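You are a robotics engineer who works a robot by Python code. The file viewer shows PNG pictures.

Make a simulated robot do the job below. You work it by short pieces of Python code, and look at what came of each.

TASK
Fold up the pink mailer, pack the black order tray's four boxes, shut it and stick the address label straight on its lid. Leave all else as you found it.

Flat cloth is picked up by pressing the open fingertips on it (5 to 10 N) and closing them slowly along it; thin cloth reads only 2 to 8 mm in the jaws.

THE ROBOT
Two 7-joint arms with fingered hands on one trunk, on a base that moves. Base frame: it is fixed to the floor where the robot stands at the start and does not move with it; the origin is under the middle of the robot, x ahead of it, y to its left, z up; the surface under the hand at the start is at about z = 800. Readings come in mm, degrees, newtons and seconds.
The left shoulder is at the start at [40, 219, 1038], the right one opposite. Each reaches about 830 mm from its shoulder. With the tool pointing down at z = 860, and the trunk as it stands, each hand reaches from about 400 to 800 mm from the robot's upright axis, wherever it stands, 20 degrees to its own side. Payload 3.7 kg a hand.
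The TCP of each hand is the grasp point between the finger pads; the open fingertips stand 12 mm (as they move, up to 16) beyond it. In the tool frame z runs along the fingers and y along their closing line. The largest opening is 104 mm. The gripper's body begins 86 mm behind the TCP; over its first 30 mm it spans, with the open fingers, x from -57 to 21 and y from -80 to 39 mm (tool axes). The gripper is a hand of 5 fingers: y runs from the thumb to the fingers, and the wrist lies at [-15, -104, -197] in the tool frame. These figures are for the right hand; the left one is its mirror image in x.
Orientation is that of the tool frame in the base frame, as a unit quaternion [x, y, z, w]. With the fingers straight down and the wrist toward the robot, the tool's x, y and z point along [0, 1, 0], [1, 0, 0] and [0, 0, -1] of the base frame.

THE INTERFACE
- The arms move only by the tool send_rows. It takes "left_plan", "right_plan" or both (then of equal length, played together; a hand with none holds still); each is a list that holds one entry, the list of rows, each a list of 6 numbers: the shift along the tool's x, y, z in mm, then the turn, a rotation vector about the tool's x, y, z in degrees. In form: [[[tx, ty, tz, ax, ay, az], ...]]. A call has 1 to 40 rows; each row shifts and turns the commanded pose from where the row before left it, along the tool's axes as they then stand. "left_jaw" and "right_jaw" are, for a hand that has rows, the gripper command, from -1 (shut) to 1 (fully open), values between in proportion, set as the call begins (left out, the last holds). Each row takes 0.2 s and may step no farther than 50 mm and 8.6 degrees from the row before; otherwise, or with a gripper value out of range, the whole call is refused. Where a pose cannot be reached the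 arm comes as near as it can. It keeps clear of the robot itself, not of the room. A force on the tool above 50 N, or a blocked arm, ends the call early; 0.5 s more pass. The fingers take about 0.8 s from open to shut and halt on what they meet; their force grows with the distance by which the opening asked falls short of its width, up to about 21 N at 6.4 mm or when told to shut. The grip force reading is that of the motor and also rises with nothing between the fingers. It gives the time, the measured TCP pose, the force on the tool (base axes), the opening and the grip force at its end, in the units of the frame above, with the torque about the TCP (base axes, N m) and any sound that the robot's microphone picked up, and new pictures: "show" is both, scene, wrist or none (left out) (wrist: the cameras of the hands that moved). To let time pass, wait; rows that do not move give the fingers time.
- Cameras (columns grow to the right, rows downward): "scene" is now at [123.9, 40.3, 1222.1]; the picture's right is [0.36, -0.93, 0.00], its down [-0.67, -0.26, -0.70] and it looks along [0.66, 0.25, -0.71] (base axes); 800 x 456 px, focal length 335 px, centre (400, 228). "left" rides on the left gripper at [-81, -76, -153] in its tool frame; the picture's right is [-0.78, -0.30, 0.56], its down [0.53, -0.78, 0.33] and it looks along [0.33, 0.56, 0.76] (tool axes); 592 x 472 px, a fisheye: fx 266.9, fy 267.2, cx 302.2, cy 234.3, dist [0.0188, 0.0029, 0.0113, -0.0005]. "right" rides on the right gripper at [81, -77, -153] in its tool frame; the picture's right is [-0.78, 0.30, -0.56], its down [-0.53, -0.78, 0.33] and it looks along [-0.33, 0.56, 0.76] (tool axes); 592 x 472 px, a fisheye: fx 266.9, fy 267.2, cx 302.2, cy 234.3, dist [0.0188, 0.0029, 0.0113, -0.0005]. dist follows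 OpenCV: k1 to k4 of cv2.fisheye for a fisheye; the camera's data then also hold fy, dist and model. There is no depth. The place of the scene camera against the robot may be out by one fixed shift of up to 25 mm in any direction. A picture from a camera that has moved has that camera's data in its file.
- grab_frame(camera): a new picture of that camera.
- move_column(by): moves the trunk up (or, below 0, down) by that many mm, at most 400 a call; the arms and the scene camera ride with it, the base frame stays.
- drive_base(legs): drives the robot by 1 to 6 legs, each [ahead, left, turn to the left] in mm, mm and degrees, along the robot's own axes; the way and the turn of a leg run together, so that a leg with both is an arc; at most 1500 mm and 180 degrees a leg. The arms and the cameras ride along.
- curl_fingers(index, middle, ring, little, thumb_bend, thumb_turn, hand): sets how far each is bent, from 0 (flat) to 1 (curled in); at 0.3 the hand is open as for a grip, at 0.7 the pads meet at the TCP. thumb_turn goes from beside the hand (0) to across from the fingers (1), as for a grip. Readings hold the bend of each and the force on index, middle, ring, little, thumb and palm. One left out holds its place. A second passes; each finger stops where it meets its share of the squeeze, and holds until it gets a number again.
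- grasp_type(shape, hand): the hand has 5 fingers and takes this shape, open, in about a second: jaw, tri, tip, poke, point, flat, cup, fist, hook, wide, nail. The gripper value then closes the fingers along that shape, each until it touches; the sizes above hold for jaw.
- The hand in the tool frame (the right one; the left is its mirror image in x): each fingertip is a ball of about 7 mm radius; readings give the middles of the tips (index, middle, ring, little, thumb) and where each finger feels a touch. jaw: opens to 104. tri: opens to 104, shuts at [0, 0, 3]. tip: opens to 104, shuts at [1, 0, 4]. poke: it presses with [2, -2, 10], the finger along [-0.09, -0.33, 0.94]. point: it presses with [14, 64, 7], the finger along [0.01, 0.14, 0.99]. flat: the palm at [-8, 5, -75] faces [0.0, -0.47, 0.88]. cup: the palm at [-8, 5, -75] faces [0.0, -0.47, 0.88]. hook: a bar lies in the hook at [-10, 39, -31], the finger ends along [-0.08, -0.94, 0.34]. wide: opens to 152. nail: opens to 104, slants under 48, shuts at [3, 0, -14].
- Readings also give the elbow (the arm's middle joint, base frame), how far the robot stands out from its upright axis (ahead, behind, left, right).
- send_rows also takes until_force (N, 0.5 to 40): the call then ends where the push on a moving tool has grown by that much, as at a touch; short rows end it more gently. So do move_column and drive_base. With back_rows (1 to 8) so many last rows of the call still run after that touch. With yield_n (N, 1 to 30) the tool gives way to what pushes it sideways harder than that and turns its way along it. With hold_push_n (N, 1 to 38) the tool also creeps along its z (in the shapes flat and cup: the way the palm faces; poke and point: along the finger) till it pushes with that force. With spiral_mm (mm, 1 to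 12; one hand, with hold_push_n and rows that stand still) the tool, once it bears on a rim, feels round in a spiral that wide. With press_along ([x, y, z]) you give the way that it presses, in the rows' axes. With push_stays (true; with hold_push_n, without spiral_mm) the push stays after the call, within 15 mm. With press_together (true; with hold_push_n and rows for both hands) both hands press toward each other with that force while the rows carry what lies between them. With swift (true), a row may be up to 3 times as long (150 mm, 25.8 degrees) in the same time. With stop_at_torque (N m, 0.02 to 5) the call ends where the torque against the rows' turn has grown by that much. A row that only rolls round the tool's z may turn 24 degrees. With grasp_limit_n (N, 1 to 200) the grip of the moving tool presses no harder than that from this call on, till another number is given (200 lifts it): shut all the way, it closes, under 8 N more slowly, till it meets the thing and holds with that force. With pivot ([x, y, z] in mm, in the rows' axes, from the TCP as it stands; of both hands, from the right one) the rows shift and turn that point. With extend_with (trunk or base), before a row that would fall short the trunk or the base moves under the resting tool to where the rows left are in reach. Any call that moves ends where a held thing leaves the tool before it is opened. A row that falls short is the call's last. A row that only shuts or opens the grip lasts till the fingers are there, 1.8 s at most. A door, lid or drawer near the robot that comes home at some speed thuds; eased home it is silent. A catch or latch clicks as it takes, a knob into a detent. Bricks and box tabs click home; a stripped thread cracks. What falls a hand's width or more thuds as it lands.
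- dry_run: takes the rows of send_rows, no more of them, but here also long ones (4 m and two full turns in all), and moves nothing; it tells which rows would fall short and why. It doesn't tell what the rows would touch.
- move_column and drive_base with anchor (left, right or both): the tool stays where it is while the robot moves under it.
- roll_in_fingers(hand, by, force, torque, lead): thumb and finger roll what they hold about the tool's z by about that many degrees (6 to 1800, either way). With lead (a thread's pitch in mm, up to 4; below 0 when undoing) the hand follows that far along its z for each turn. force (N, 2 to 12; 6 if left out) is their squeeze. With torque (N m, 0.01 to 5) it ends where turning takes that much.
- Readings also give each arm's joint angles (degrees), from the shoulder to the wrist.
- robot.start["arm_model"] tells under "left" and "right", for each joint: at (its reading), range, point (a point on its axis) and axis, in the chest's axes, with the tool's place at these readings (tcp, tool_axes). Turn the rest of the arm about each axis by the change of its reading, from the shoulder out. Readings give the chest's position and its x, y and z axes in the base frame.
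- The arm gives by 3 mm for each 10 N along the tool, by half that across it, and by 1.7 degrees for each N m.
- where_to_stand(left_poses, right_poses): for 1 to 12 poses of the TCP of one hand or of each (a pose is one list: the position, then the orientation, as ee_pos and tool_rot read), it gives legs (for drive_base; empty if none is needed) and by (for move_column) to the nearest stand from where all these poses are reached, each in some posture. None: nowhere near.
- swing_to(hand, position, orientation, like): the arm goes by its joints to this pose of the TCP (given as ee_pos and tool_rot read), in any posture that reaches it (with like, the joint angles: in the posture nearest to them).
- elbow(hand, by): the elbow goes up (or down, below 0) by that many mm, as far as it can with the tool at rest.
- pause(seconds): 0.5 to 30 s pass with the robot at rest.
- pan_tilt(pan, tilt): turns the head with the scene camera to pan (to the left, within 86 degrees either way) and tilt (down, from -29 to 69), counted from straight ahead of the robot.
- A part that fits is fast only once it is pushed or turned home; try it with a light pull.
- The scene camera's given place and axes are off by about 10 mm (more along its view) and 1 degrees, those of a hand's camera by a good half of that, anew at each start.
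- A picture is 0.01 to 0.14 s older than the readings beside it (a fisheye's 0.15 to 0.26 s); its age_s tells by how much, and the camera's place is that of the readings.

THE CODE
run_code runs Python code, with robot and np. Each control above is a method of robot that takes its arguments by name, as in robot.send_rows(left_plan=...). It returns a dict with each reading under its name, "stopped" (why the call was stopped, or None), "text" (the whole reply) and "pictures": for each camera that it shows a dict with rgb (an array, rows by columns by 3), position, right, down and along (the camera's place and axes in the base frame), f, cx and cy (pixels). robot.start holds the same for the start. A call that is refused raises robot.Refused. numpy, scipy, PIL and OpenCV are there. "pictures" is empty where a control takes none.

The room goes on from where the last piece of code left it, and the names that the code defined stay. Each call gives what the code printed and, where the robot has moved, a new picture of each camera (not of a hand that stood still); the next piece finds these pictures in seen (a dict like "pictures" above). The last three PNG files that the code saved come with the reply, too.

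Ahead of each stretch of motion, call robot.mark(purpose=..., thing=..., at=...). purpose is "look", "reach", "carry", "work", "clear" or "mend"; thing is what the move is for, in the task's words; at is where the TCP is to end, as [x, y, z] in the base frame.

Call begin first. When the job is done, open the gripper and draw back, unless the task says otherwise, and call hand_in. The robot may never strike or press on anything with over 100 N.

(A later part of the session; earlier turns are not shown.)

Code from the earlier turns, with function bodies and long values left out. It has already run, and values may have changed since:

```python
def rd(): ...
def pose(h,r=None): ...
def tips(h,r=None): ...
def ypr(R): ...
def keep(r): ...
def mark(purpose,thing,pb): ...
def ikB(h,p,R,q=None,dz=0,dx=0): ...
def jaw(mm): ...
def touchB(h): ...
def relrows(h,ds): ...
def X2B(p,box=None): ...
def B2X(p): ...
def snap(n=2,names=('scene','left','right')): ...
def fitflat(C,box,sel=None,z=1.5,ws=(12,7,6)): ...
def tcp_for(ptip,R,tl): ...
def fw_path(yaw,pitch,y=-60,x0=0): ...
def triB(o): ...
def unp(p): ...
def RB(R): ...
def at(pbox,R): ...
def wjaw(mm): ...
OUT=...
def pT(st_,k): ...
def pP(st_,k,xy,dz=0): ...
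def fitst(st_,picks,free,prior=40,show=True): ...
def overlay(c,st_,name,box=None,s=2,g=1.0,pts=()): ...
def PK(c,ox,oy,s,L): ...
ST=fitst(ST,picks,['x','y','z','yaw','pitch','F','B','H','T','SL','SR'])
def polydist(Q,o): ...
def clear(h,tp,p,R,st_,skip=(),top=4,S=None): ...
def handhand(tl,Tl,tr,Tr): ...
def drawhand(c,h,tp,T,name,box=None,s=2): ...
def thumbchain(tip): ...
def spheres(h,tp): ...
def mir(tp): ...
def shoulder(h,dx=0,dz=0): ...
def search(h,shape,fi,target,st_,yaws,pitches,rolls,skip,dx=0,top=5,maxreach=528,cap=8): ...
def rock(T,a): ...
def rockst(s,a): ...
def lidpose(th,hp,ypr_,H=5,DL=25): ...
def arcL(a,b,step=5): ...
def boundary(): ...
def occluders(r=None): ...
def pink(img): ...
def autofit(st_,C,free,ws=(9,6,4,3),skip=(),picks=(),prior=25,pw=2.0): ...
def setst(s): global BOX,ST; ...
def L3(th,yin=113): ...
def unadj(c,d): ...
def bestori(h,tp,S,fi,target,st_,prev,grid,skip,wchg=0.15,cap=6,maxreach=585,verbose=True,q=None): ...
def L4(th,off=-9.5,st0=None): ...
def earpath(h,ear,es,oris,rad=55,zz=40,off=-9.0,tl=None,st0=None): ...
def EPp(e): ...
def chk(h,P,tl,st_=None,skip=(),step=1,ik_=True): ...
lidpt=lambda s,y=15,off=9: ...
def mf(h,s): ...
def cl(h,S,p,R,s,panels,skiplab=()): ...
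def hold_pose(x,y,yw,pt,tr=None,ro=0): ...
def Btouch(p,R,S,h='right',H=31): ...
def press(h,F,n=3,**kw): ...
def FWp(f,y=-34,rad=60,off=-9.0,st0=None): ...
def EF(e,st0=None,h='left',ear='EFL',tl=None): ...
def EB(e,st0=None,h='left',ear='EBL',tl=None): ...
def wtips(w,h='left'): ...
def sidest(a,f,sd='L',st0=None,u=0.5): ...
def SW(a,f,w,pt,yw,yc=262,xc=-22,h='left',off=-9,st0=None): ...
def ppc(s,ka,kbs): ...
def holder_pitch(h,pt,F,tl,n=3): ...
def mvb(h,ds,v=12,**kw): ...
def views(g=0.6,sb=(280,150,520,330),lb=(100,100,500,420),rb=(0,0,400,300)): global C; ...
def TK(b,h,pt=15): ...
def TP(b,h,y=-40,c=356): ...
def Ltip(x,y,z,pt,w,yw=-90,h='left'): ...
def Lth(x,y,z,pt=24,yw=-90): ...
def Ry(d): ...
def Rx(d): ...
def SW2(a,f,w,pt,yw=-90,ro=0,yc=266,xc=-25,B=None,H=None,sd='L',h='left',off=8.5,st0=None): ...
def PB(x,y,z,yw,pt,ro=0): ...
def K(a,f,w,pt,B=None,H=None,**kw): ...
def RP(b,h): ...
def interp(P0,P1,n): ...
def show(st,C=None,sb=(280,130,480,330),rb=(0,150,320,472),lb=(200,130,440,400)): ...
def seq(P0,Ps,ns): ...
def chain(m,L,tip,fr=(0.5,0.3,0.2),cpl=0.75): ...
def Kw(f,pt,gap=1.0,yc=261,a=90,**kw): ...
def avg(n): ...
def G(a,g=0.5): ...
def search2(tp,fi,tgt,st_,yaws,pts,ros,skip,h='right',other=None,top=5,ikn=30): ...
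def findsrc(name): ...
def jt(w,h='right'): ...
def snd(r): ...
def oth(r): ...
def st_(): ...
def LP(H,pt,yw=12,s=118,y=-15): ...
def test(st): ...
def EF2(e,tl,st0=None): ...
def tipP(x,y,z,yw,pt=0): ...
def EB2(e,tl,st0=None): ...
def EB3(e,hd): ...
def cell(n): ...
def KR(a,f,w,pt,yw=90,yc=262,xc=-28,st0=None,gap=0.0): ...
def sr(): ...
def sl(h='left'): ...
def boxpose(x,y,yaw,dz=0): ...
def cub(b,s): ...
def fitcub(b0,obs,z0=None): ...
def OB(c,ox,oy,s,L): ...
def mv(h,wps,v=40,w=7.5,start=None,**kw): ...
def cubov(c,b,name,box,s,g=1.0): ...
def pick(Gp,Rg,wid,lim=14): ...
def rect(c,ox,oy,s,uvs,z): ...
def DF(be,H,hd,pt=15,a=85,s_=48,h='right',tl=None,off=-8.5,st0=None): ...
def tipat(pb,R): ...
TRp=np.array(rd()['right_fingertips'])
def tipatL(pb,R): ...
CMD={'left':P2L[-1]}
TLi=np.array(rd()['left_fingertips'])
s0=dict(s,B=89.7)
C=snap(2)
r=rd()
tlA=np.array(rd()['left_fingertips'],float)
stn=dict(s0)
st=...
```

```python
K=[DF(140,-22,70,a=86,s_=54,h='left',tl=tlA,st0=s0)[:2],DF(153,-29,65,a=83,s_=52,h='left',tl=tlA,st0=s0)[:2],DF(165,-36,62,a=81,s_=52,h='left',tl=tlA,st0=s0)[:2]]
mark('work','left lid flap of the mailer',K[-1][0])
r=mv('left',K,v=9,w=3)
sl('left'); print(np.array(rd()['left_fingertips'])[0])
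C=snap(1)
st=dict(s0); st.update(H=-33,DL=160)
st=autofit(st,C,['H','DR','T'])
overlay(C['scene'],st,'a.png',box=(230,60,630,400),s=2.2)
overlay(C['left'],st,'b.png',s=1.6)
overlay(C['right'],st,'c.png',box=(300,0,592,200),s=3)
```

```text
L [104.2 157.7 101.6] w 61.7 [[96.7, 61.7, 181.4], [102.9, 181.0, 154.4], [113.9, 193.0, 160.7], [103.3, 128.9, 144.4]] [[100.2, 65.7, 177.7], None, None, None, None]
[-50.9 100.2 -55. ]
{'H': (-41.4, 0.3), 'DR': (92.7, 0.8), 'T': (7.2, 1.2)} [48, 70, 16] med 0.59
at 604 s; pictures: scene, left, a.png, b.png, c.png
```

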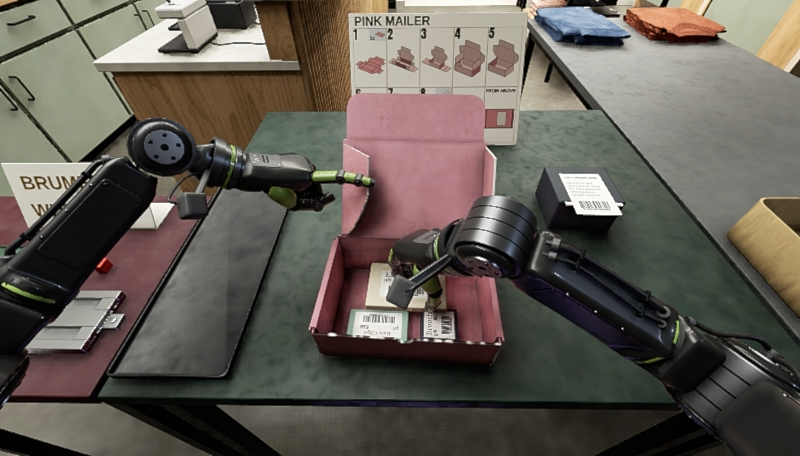

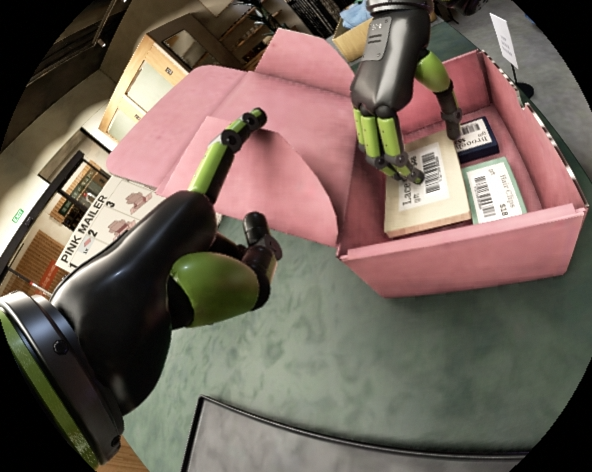

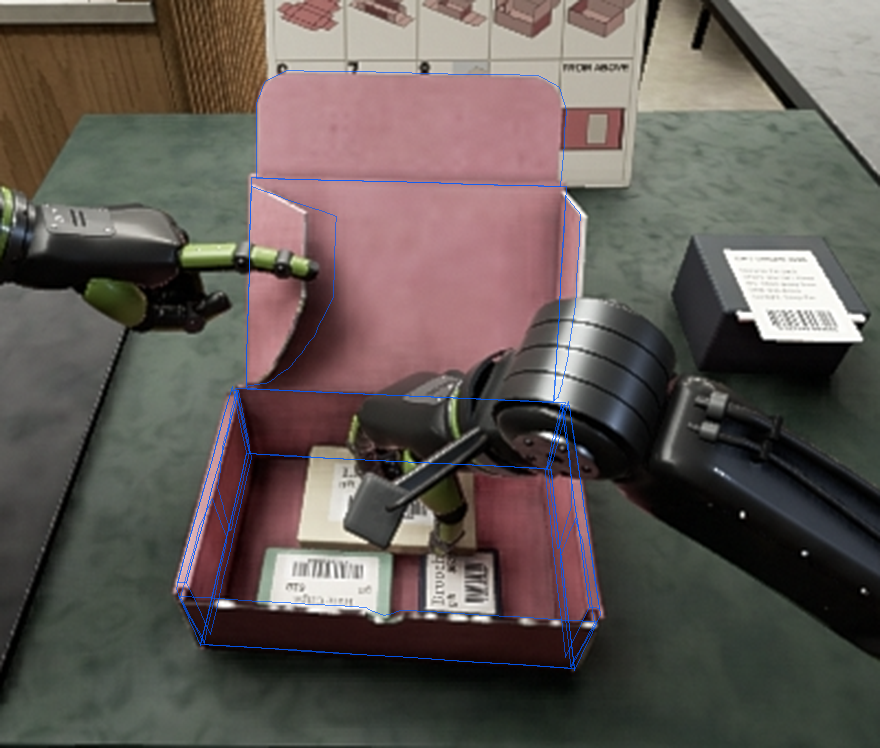

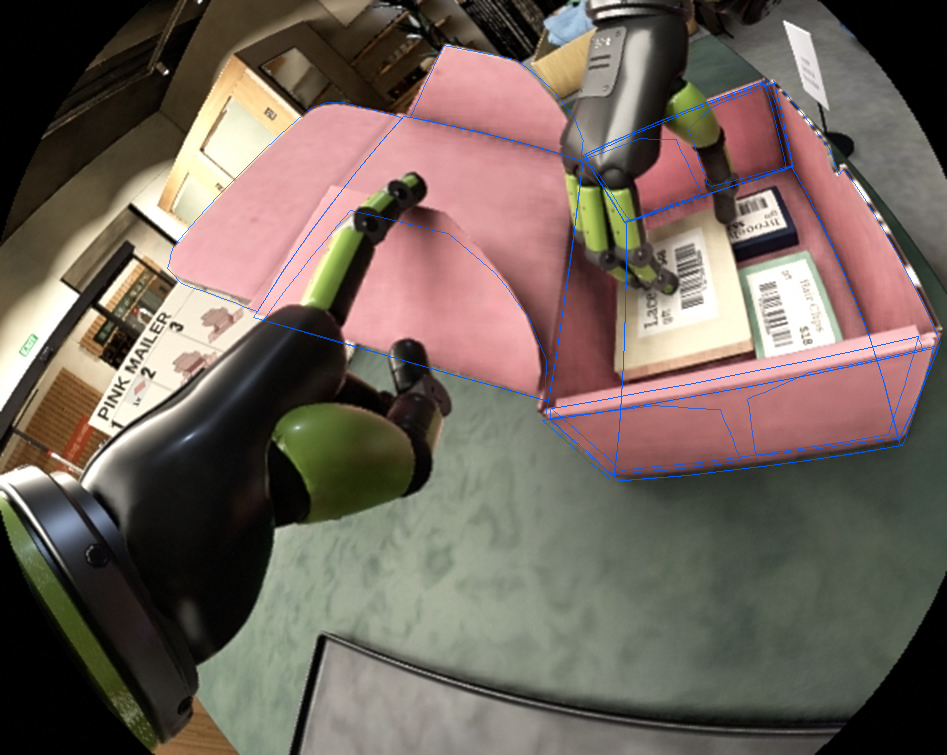

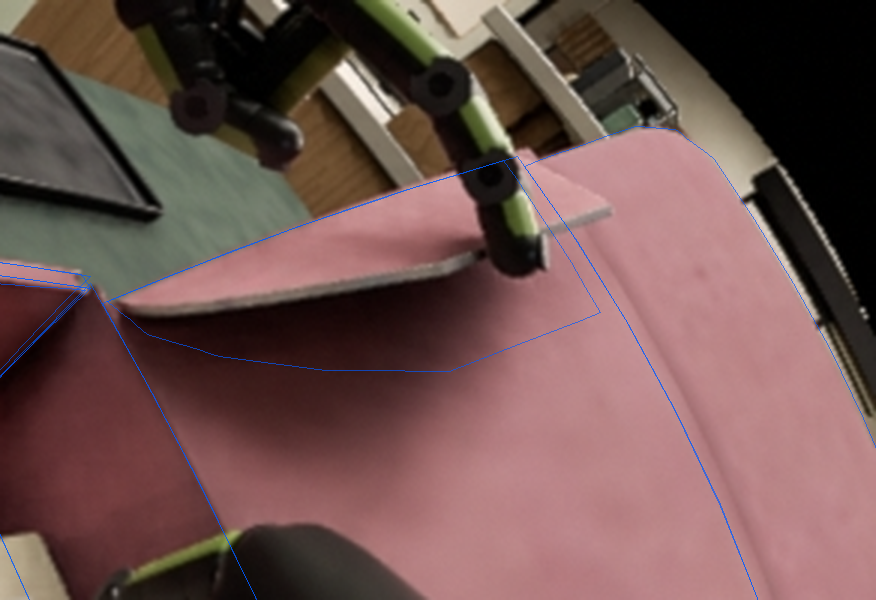

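```python
sr()
r=rd(); print(np.array(r['left_fingertips']).round(1), r['left_bend'], r['left_touch'])
st=dict(s0); st.update(H=-41.4,DL=137,T=5)
st=fitst(st,[(C['right'],'DL',(284.5,182.8),(300+611/3,211/3)),(C['left'],'DL',(284.5,182.8),(330/1.6,186/1.6)),(C['scene'],'DL',(284.5,182.8),(230+306/2.2,60+211/2.2))],['DL'])
Rk,t=pT(st,'DL'); print('tip in flap',((tips('left')[0]-t)@Rk).round(1))
print(clear('left',np.array(r['left_fingertips']),*pose('left'),st,top=5))
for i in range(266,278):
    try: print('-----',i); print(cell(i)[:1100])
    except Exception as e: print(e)
```

```text
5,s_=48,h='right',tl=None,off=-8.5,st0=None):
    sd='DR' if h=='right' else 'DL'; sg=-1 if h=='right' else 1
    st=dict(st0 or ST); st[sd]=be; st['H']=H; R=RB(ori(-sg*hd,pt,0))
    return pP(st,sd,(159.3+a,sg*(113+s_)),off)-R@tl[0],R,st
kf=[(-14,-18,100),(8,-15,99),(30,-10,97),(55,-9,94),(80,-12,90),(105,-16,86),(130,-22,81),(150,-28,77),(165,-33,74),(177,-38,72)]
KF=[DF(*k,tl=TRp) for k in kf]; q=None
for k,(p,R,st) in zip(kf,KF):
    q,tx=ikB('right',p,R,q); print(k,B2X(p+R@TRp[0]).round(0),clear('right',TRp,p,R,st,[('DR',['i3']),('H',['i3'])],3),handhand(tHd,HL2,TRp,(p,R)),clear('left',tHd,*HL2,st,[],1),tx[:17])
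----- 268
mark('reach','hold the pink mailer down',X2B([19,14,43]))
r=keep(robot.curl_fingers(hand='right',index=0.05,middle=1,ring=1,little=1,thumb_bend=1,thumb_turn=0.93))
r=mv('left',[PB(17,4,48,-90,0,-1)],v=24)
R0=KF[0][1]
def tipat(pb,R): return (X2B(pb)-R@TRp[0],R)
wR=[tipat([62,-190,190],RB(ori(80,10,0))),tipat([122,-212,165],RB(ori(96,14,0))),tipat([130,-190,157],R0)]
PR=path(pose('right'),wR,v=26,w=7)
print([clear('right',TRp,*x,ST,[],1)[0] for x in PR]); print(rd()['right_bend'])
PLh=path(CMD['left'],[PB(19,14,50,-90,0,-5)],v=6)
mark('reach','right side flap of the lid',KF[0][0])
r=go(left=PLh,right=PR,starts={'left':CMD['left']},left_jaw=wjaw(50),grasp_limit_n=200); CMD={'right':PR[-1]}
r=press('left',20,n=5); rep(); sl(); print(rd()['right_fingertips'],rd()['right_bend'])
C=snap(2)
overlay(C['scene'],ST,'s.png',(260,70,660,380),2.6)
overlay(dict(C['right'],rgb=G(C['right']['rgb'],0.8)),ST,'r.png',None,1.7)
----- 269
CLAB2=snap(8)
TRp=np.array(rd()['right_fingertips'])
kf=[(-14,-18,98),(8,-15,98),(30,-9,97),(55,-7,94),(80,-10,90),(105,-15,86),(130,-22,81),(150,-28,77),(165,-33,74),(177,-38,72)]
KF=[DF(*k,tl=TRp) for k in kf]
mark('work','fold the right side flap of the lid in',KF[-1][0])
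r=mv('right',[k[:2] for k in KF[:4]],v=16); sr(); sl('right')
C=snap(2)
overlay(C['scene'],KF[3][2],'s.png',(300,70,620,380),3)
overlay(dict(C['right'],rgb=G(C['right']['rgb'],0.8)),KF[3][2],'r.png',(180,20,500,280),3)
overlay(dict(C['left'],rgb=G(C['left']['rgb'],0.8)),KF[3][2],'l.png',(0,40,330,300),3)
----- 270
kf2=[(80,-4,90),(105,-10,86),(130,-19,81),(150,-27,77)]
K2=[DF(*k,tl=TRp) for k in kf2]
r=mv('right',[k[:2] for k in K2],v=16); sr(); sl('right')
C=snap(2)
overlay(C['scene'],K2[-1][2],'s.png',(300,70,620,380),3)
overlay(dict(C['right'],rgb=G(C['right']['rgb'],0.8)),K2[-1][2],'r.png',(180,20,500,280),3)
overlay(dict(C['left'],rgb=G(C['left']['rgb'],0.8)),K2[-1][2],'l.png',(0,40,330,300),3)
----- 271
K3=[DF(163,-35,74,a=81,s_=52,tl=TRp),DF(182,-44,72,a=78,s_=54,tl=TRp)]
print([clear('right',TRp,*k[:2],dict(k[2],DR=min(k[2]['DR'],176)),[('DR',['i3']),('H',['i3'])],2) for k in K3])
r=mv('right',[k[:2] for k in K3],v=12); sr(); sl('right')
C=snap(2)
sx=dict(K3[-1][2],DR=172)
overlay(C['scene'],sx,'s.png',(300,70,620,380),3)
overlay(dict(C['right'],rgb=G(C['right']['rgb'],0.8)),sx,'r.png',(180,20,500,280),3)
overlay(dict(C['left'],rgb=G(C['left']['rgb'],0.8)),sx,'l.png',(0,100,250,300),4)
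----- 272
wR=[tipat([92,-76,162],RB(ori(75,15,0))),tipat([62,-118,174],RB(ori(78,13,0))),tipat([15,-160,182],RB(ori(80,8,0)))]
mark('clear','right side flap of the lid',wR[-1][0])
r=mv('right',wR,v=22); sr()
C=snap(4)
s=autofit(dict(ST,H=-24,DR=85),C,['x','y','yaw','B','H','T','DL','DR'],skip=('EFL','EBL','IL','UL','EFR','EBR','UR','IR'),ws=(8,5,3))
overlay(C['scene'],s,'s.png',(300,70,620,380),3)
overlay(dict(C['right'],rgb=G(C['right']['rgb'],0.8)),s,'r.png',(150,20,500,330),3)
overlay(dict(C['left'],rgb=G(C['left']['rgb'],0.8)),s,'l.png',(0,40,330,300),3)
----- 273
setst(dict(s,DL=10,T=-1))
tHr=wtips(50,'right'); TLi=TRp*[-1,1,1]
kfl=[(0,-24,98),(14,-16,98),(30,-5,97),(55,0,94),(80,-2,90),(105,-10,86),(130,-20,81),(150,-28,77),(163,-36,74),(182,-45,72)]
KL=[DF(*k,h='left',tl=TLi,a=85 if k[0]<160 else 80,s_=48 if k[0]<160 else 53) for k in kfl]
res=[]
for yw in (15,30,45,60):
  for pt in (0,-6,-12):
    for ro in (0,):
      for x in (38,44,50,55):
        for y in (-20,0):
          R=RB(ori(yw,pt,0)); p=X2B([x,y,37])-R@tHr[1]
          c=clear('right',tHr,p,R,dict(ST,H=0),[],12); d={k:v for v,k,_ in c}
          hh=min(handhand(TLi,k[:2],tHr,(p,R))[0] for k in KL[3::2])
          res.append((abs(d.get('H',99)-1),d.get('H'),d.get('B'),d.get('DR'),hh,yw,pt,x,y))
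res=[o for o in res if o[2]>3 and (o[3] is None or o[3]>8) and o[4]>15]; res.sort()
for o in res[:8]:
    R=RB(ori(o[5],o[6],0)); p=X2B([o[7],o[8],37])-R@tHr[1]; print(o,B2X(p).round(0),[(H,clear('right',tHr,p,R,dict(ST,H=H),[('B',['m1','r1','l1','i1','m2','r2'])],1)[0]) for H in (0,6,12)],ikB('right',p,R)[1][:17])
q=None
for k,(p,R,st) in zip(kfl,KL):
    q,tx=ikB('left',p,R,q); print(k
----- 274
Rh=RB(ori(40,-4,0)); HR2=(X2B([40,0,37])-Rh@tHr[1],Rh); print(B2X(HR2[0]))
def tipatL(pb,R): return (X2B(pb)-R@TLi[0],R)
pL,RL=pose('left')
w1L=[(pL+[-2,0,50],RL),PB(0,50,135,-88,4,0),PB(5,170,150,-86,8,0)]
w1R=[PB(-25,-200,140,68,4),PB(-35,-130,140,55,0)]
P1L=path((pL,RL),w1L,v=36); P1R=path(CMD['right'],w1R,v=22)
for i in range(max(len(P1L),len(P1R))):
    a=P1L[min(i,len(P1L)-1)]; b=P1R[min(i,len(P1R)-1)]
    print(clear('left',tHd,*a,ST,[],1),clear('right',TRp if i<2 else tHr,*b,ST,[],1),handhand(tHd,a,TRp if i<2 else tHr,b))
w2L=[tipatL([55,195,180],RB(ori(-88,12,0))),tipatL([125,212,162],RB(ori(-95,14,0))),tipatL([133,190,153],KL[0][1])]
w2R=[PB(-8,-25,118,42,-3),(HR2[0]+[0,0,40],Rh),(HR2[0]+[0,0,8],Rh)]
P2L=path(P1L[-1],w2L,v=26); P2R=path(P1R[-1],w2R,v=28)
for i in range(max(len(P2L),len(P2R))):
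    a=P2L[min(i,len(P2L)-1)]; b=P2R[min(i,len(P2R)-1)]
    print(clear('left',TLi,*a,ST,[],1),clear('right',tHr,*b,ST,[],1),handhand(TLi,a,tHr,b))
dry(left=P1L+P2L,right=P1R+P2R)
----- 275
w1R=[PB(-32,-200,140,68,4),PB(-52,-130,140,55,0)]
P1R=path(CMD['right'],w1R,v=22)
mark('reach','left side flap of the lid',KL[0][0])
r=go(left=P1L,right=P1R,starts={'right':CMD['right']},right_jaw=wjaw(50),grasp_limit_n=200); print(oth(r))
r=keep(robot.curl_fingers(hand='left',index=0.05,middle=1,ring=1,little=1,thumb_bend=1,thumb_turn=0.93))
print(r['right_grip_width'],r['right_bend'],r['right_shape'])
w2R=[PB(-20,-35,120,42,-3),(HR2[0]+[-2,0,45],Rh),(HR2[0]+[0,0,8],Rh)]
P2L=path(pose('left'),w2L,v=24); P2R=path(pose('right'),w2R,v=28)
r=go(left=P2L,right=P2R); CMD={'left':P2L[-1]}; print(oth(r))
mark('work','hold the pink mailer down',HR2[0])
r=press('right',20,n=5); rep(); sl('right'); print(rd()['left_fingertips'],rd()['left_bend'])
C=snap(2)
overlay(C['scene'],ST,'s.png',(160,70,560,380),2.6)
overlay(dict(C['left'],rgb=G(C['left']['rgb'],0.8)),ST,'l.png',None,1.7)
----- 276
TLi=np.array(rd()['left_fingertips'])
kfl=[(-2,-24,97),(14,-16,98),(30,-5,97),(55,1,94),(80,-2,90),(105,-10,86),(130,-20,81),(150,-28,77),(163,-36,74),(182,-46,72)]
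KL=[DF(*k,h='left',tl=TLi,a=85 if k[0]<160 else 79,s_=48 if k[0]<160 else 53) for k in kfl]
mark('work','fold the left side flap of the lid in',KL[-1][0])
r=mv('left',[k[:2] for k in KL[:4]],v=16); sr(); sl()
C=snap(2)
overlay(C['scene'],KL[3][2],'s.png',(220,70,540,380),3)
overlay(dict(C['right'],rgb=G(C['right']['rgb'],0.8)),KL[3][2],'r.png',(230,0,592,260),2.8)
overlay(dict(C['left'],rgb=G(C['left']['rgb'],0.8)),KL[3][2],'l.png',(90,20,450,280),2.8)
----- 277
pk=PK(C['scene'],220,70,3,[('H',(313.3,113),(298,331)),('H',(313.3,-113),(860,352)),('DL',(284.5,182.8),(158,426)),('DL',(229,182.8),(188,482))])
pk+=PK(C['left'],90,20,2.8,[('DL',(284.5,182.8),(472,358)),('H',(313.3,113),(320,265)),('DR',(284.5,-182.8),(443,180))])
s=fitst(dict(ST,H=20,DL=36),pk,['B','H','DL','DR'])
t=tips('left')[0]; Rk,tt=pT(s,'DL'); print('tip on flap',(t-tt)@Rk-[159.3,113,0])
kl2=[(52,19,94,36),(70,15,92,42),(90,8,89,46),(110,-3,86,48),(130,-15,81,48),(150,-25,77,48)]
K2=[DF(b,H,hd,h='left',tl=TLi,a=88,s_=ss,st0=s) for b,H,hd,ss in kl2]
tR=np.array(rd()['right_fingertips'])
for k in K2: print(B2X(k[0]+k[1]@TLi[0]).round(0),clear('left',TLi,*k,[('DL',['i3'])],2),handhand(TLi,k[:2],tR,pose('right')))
at 604 s; pictures: none, as the robot has not moved
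```

```python
sr()
r=rd(); print(np.array(r['left_fingertips']).round(1), r['left_bend'], r['left_touch'])
print(st['DL'],st['H'])
Rk,t=pT(st,'DL'); print('tip in flap',((tips('left')[0]-t)@Rk).round(1))
print(clear('left',np.array(r['left_fingertips']),*pose('left'),st,top=5))
print(r['text'][:2500])
```

```text
None [] w 50.9 FR [-1.4 -3.5 19.2] [18.3, 0.8, 0.0, 0.1, 0.1, 0.0] [[30.5, 13.1, 34.2], [40.3, -0.3, 33.6], [-16.3, -34.0, 37.7]] [0.5, 0.51, 0.51, 0.51, 0.5, 1.0] FL [-2.  -2.5  4.2] [3.7, 0.0, 0.0, 0.0, 0.1, 0.0]
[[-50.9 100.2 -55. ]
 [  9.9  -6.2 -56.6]
 [ 25.2  -9.8 -64.1]
 [ 35.9 -10.1 -67.5]
 [-14.   35.7 -34.5]] [0.0, 1.0, 1.0, 1.0, 1.0, 0.91] [[-45.9, 97.3, -51.9], None, None, None, None]
133.84198200363895 -41.4
tip in flap [244.9 187.8  -0.7]
[(-2.8, 'DL', 'i3'), (21.9, 'H', 't3'), (44.3, 'SL', 't2'), (44.9, 'UL', 't2'), (46.2, 'B', 't2')]
clock: 603.7
left_ee_pos: [570.2, 474.7, 901.2]
left_tool_rot: [0.98, 0.143, 0.022, 0.135]
left_wrist_force: [-2.4, -2.1, 4.2]
left_wrist_torque: [-0.2, -0.09, -0.15]
left_grip_width: 61.7
left_finger_force: 1.8
left_shape: fingers
left_bend: [0.0, 1.0, 1.0, 1.0, 1.0, 0.91]
left_finger forces: [3.7, 0.0, 0.0, 0.0, 0.1, 0.0]
left_fingertips: [[-50.9, 100.2, -55.0], [9.9, -6.2, -56.6], [25.2, -9.8, -64.1], [35.9, -10.1, -67.5], [-14.0, 35.7, -34.5]]
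left_touch: [[-45.9, 97.3, -51.9], -, -, -, -]
left_joint angles: [46.4, 41.3, -35.7, 95.6, 86.6, -66.8, -33.6]
left_elbow: [318.2, 790.7, 962.7]
right_ee_pos: [444.1, 326.1, 839.1]
right_tool_rot: [0.506, 0.863, -0.013, -0.01]
right_wrist_force: [-2.1, -3.2, 19.2]
right_still pressing with: 20
right_wrist_torque: [0.44, -0.46, -0.01]
right_grip_width: 50.9
right_finger_force: 0.1
right_shape: wide
right_bend: [0.5, 0.51, 0.51, 0.51, 0.5, 1.0]
right_finger forces: [18.3, 0.8, 0.0, 0.1, 0.1, 0.0]
right_fingertips: [[5.4, 33.0, 4.2], [-11.1, 31.9, 4.8], [-27.2, 31.6, -0.3], [-41.5, 35.0, -12.2], [-0.3, -33.2, 2.9]]
right_touch: [[10.2, 35.6, 12.0], [-6.7, 30.1, 12.3], -, -, -]
right_joint angles: [43.3, 25.6, -53.6, 120.0, 37.0, -87.7, 31.0]
right_elbow: [237.2, 31.8, 917.8]
left joints allow a turn about the tool's z of: [150.0, -110.0]
trunk travel left (down, up): [-358.0, 113.0]
robot x, y, heading: [36.0, 406.9, -7.5]
stands out: [576.0, 371.0, 499.0, 415.0]
chest position: [35.0, 406.0, 1121.1]
chest axes: [[0.9912, -0.1325, 0.0009], [0.1325, 0.9912, 0.0003], [-0.001, -0.0001, 1.0]]
head pan, tilt: [0.0, 46.1]
at 604 s; pictures: none, as the robot has not moved
```

```python
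p0,R0=CMD['left']
d=RB(np.eye(3))@np.array([2,-21,-2.])
mark('work','left lid flap of the mailer',p0+d)
r=mv('left',[(p0+d,R0)],v=5)
sr(); print(np.array(rd()['left_fingertips'])[0], B2X(tips('left')[0]).round(1))
C=snap(1)
st=dict(s0); st.update(H=-36,DL=160)
st=autofit(st,C,['H','DR','T'])
overlay(C['scene'],st,'a.png',box=(280,70,560,300),s=3)
overlay(C['left'],st,'b.png',box=(80,0,420,280),s=2.6)
overlay(C['right'],st,'c.png',box=(300,0,592,200),s=3)
```

```text
None [] w 50.0 FR [-1.9 -1.8 20.8] [19.8, 0.0, 0.0, 0.0, 0.1, 0.0] [[29.3, 13.9, 34.6], [42.0, 1.6, 34.9], [-15.9, -33.1, 37.9]] [0.51, 0.5, 0.51, 0.51, 0.5, 1.0] FL [-1.9  0.3  0. ] [1.1, 0.1, 0.1, 0.0, 0.6, 0.0]
[-51.2  98.3 -52.7] [ 98.   42.9 174. ]
{'H': (-33.6, 0.3), 'DR': (94.5, 0.8), 'T': (2.0, 0.9)} [46, 63, 6] med 0.6
at 605 s; pictures: scene, left, a.png, b.png, c.png
```

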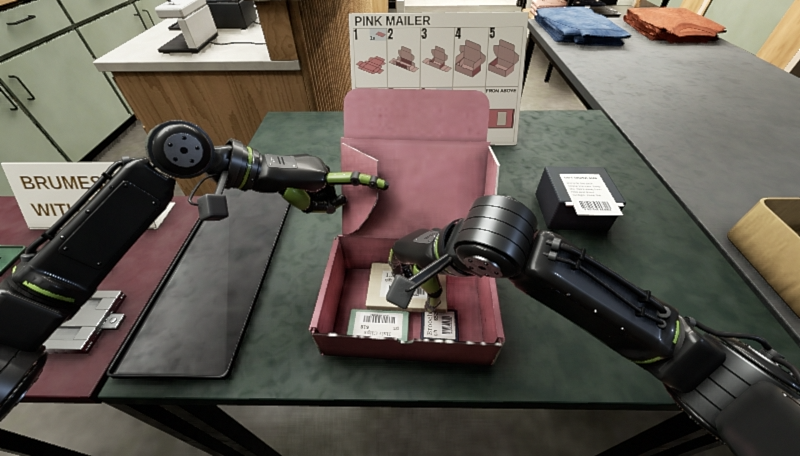

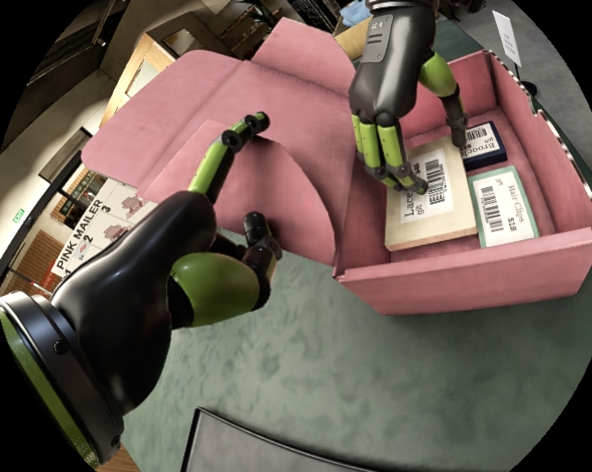

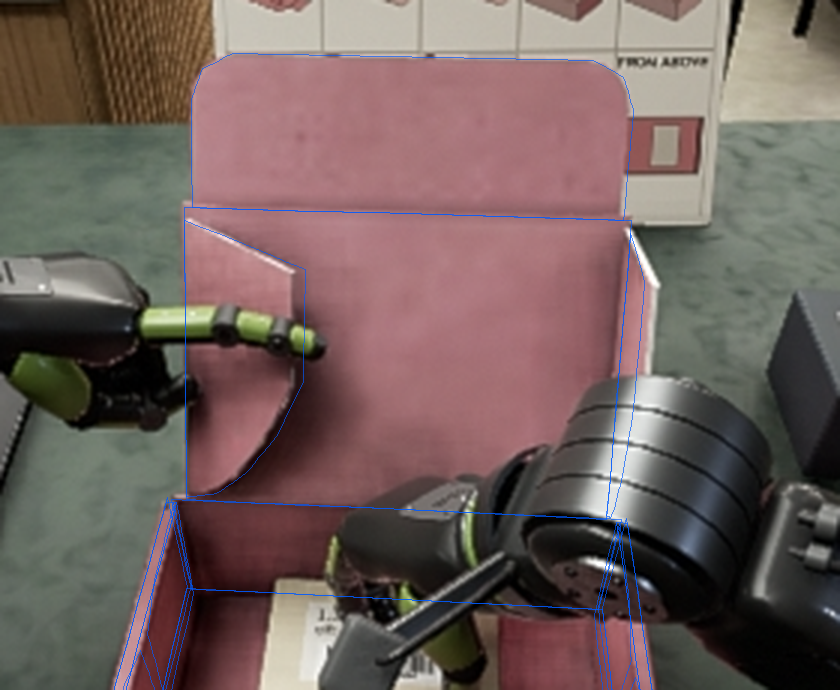

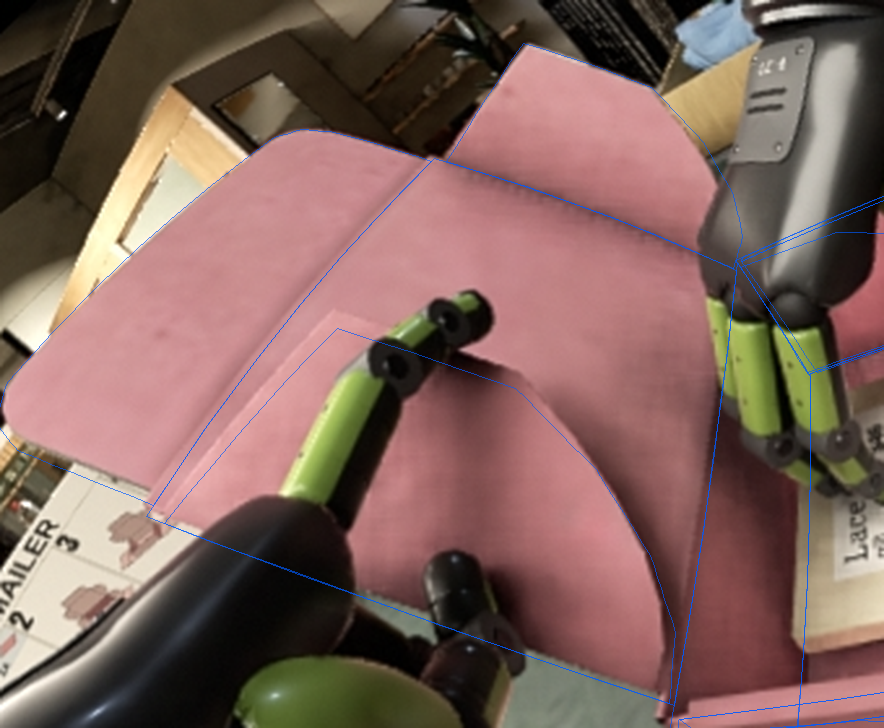

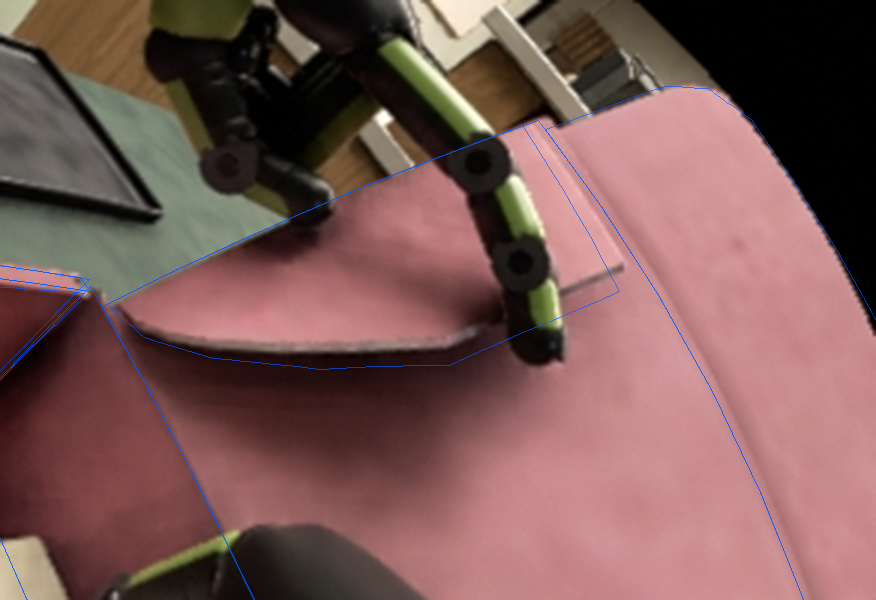

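```python
tlA=np.array(rd()['left_fingertips'],float)
st.update(DL=153)
def aboutflap(T,sta,stb,k='DL'):
    Ra,ta=pT(sta,k); Rb,tb=pT(stb,k); M=Rb@Ra.T
    return (M@(T[0]-ta)+tb, M@T[1])
Tc=CMD['left']
KK=[]
for be,H in [(162,-35),(170,-37),(176,-39)]:
    sb=dict(st,DL=be,H=H); T=aboutflap(Tc,st,sb); KK.append(T)
    print(be,B2X(T[0]).round(0),ypr(T[1]),clear('left',tlA,*T,sb,top=4),ikB('left',*T)[1][:110],handhand(tlA,T,np.array(rd()['right_fingertips']),pose('right')))
```

```text
162 [104. 140.  99.] [-57.9   9.9   1.5] [(-1.8, 'DL', 'i3'), (3.2, 'H', 't3'), (35.7, 'SL', 't2'), (36.2, 'UL', 't2')] e   0 a  0 mar  44 q[ 54.  43. -48. 100.  77. -63. -16.] elb[-232.  490.  190.] wr[-15. 311. 276.] (70.4, 'i3', 'palm')
170 [101. 141. 101.] [-51.6   5.    2.9] [(-1.8, 'DL', 'i3'), (2.6, 'H', 't3'), (36.2, 'SL', 't2'), (36.6, 'UL', 't2')] e   0 a  0 mar  41 q[ 59.  43. -54. 103.  70. -65.  -3.] elb[-222.  490.  208.] wr[-25. 289. 289.] (73.6, 'i3', 'palm')
176 [100. 141. 102.] [-47.1   0.9   4. ] [(-1.8, 'DL', 'i3'), (-1.6, 'H', 'i3'), (36.6, 'SL', 't2'), (36.9, 'UL', 't2')] e   0 a  0 mar  40 q[ 64.  43. -59. 104.  66. -69.   6.] elb[-211.  487.  223.] wr[-28. 270. 298.] (76.9, 'i3', 'palm')
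at 605 s; pictures: none, as the robot has not moved
```

```python
KK=[aboutflap(Tc,st,dict(st,DL=be,H=H)) for be,H in [(163,-35.5),(174,-39)]]
KK=[(p+RB(np.eye(3))@np.array([0,-dy,0.]),R) for (p,R),dy in zip(KK,(1,2))]
mark('work','left lid flap of the mailer',KK[-1][0])
r=mv('left',KK,v=6,w=4)
sr(); print(np.array(rd()['left_fingertips'])[0], B2X(tips('left')[0]).round(1))
C=snap(1)
st2=dict(s0); st2.update(H=-37,DL=170)
st2=autofit(st2,C,['H','DR','T'])
overlay(C['scene'],st2,'a.png',box=(280,70,560,300),s=3)
overlay(C['left'],st2,'b.png',box=(80,0,420,280),s=2.6)
overlay(C['right'],st2,'c.png',box=(300,0,592,200),s=3)
```

```text
stopped in row 2 (left hand): the held thing left the tool; the commanded pose is now the measured one ['stopped in row 2 (left hand): the held thing left the tool; the commanded pose is now the measured one']
stopped in row 2 (left hand): the held thing left the tool; the commanded pose is now the measured one ['stopped in row 2 (left hand): the held thing left the tool; the commanded pose is now the measured one'] w 50.0 FR [-1.6 -2.1 19.1] [18.9, 0.4, 0.1, 0.0, 0.0, 0.0] [[29.5, 13.9, 34.3], [41.0, 1.5, 34.0], [-15.7, -33.2, 37.6]] [0.51, 0.51, 0.51, 0.51, 0.5, 1.0] FL [-1.9  0.1  2.2] [1.2, 0.0, 0.0, 0.1, 1.1, 0.0]
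[-50.6  97.8 -52.3] [ 97.7  43.7 173.3]
{'H': (-31.6, 0.3), 'DR': (93.1, 0.8), 'T': (0.6, 0.9)} [47, 58, 6] med 0.76
at 606 s; pictures: scene, left, a.png, b.png, c.png
```

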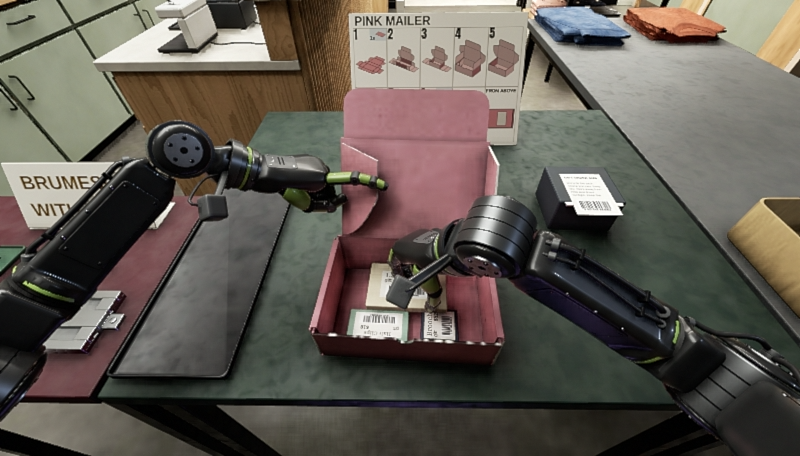

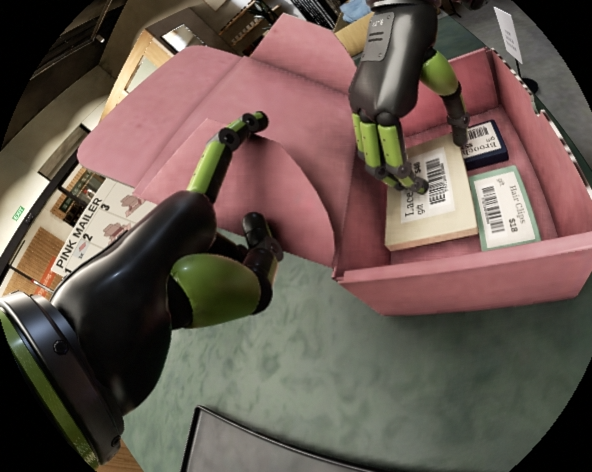

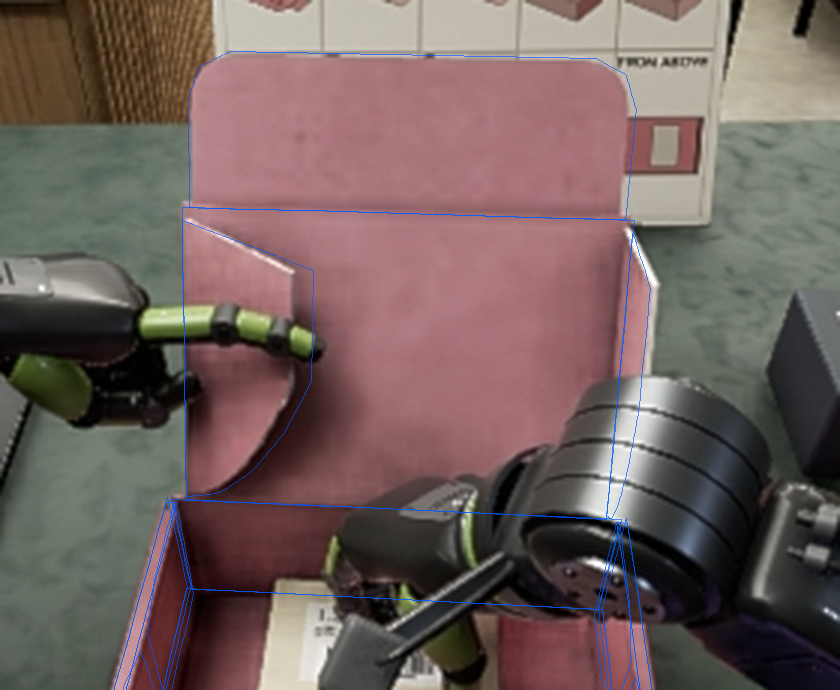

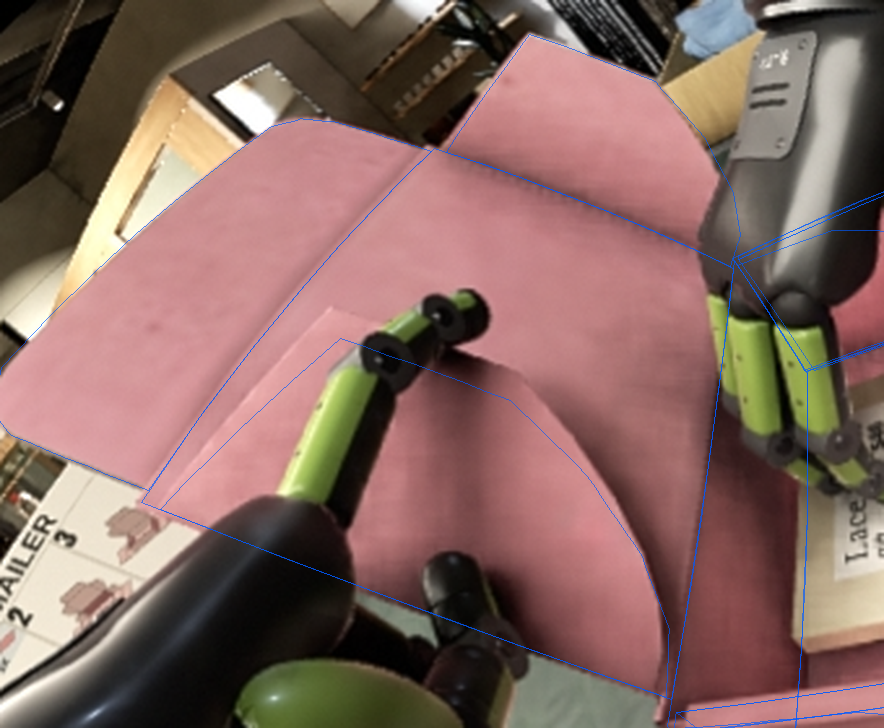

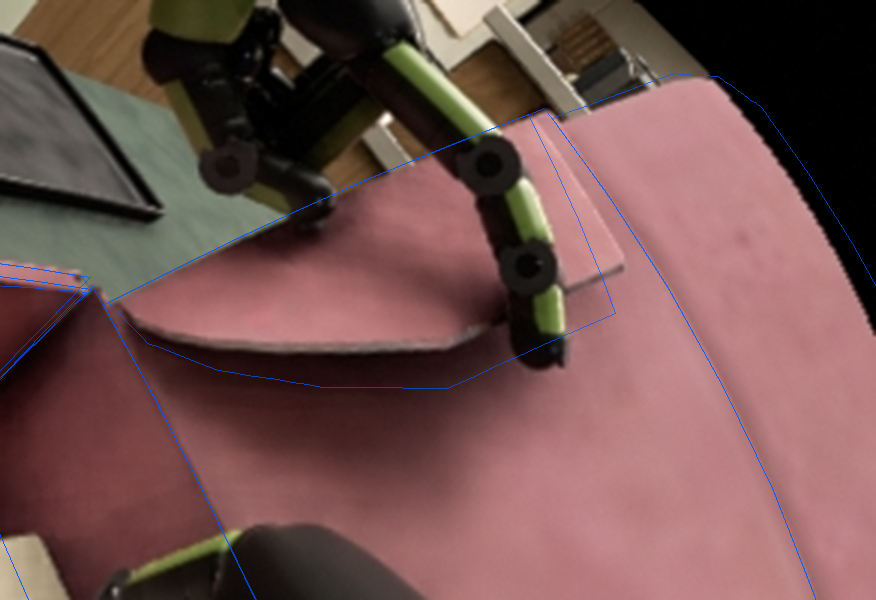

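```python
def mvr(h,wps,tries=3,**kw):
    # like mv; goes on to the last waypoint if only the 'held thing' stop cut it short
    r=mv(h,wps,**kw)
    return r
r=mv('left',KK,v=6,w=4)
sr(); print(np.array(rd()['left_fingertips'])[0], B2X(tips('left')[0]).round(1))
C=snap(1)
st2=dict(s0); st2.update(H=-37,DL=170)
st2=autofit(st2,C,['H','DR','T'])
overlay(C['scene'],st2,'a.png',box=(280,70,560,300),s=3)
overlay(C['left'],st2,'b.png',box=(80,0,420,280),s=2.6)
overlay(C['right'],st2,'c.png',box=(300,0,592,200),s=3)
```

```text
stopped in row 2 (left hand): the held thing left the tool; the commanded pose is now the measured one ['stopped in row 2 (left hand): the held thing left the tool; the commanded pose is now the measured one']
stopped in row 2 (left hand): the held thing left the tool; the commanded pose is now the measured one ['stopped in row 2 (left hand): the held thing left the tool; the commanded pose is now the measured one'] w 50.0 FR [-1.  -3.9 19. ] [19.3, 0.1, 0.0, 0.1, 0.0, 0.0] [[29.5, 13.8, 34.4], [41.0, 1.4, 34.1], [-15.7, -33.3, 37.7]] [0.51, 0.51, 0.51, 0.51, 0.5, 1.0] FL [-1.8 -0.2  1.5] [1.7, 0.1, 0.0, 0.1, 1.4, 0.0]
[-49.6  96.1 -50.1] [ 97.2  43.6 171.5]
{'H': (-30.4, 0.4), 'DR': (91.2, 0.6), 'T': (-0.7, 1.2)} [47, 41, 3] med 0.59
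at 607 s; pictures: scene, a.png, b.png, c.png
```

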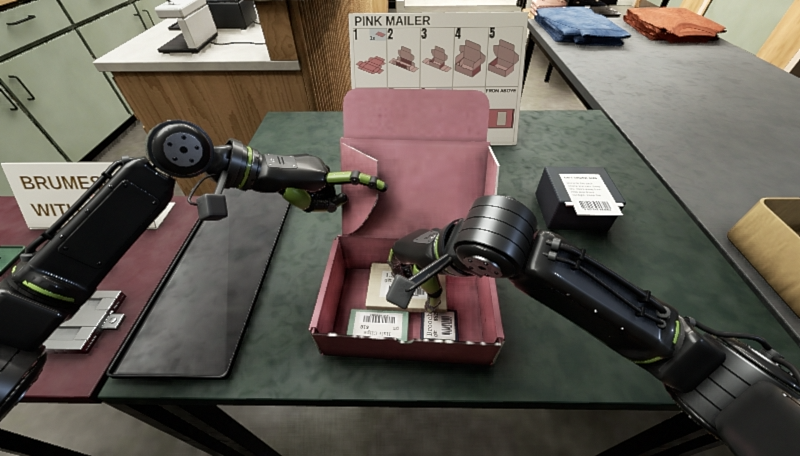

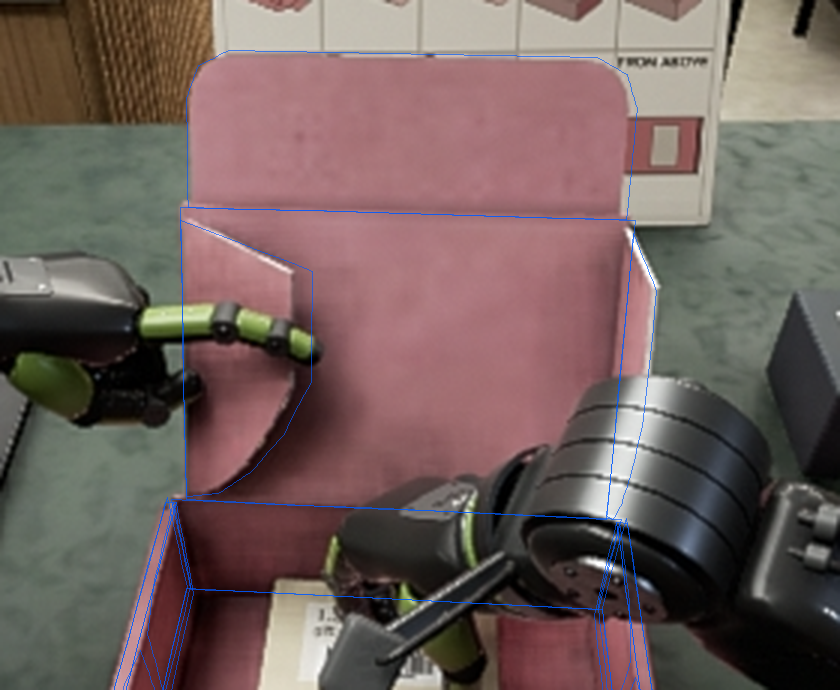

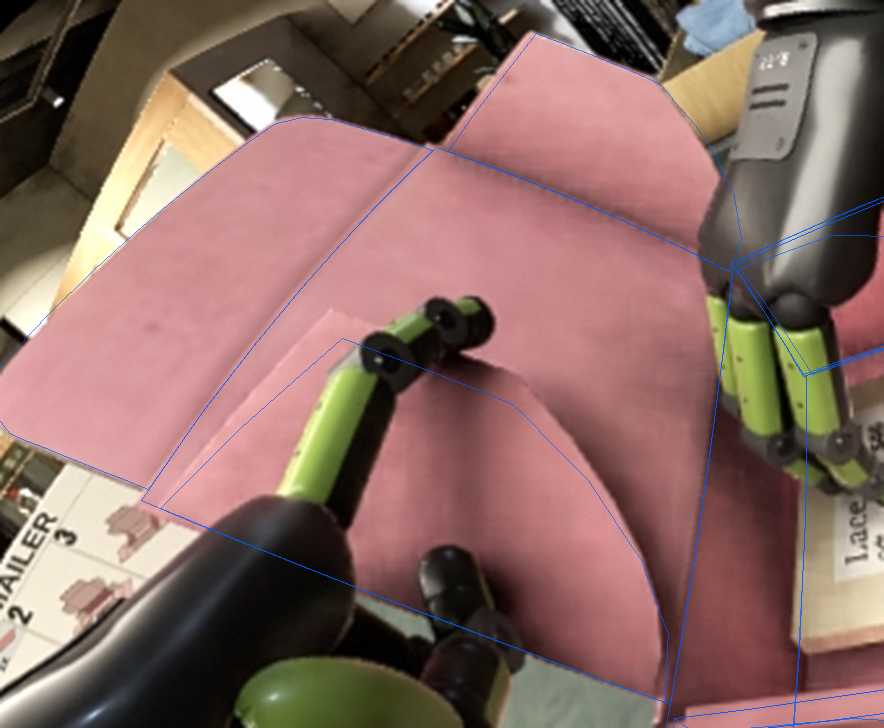

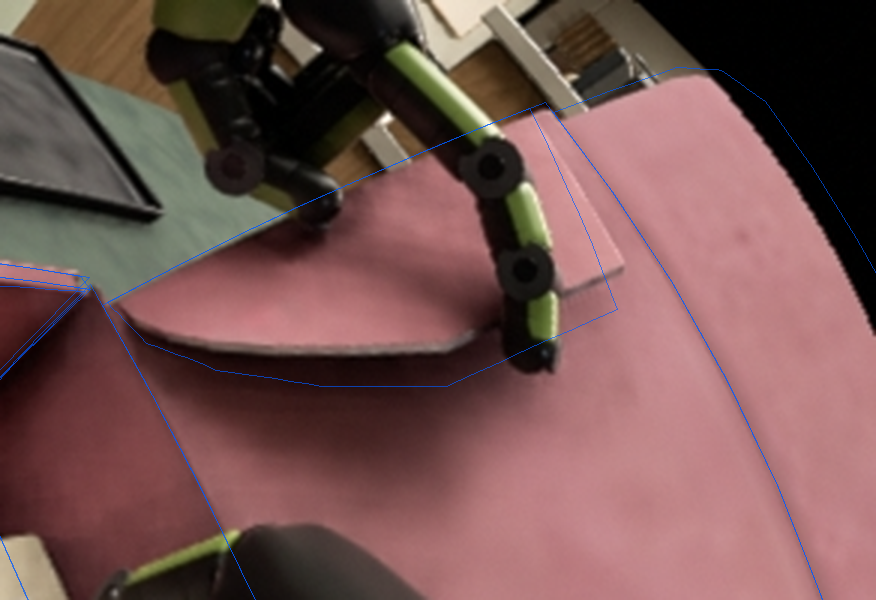

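```python
r=keep(robot.curl_fingers(hand='left',thumb_turn=0.7)); print(r['stopped'],r['left_finger forces'],np.array(r['left_fingertips'])[[0,4]],r['left_bend'])
if r['left_finger forces'][4]<0.3:
    CMD['left']=None
    r=mv('left',KK,v=6,w=4)
sr(); print(np.array(rd()['left_fingertips'])[0], B2X(tips('left')[0]).round(1))
C=snap(1)
st2=dict(s0); st2.update(H=-37,DL=170)
st2=autofit(st2,C,['H','DR','T'])
overlay(C['scene'],st2,'a.png',box=(280,70,560,300),s=3)
overlay(C['left'],st2,'b.png',box=(80,0,420,280),s=2.6)
overlay(C['right'],st2,'c.png',box=(300,0,592,200),s=3)
```

```text
None [1.8, 0.1, 0.0, 0.0, 0.0, 0.1] [[-49.6  96.1 -50.1]
 [-21.4  34.6 -36. ]] [0.0, 1.0, 1.0, 1.0, 1.0, 0.83]
None [] w 50.2 FR [-1.5 -1.7 19. ] [19.2, 0.1, 0.1, 0.0, 0.0, 0.0] [[29.5, 13.7, 34.4], [41.0, 1.3, 34.1], [-15.7, -33.4, 37.7]] [0.51, 0.51, 0.51, 0.51, 0.5, 1.0] FL [-1.6 -2.1  1.3] [2.4, 0.0, 0.0, 0.0, 0.0, 0.0]
[-49.6  96.1 -50.1] [130.   35.9 153.3]
{'H': (-38.7, 0.6), 'DR': (93.0, 0.7), 'T': (1.7, 1.9)} [42, 21, 18] med 0.36
at 610 s; pictures: scene, left, a.png, b.png, c.png
```

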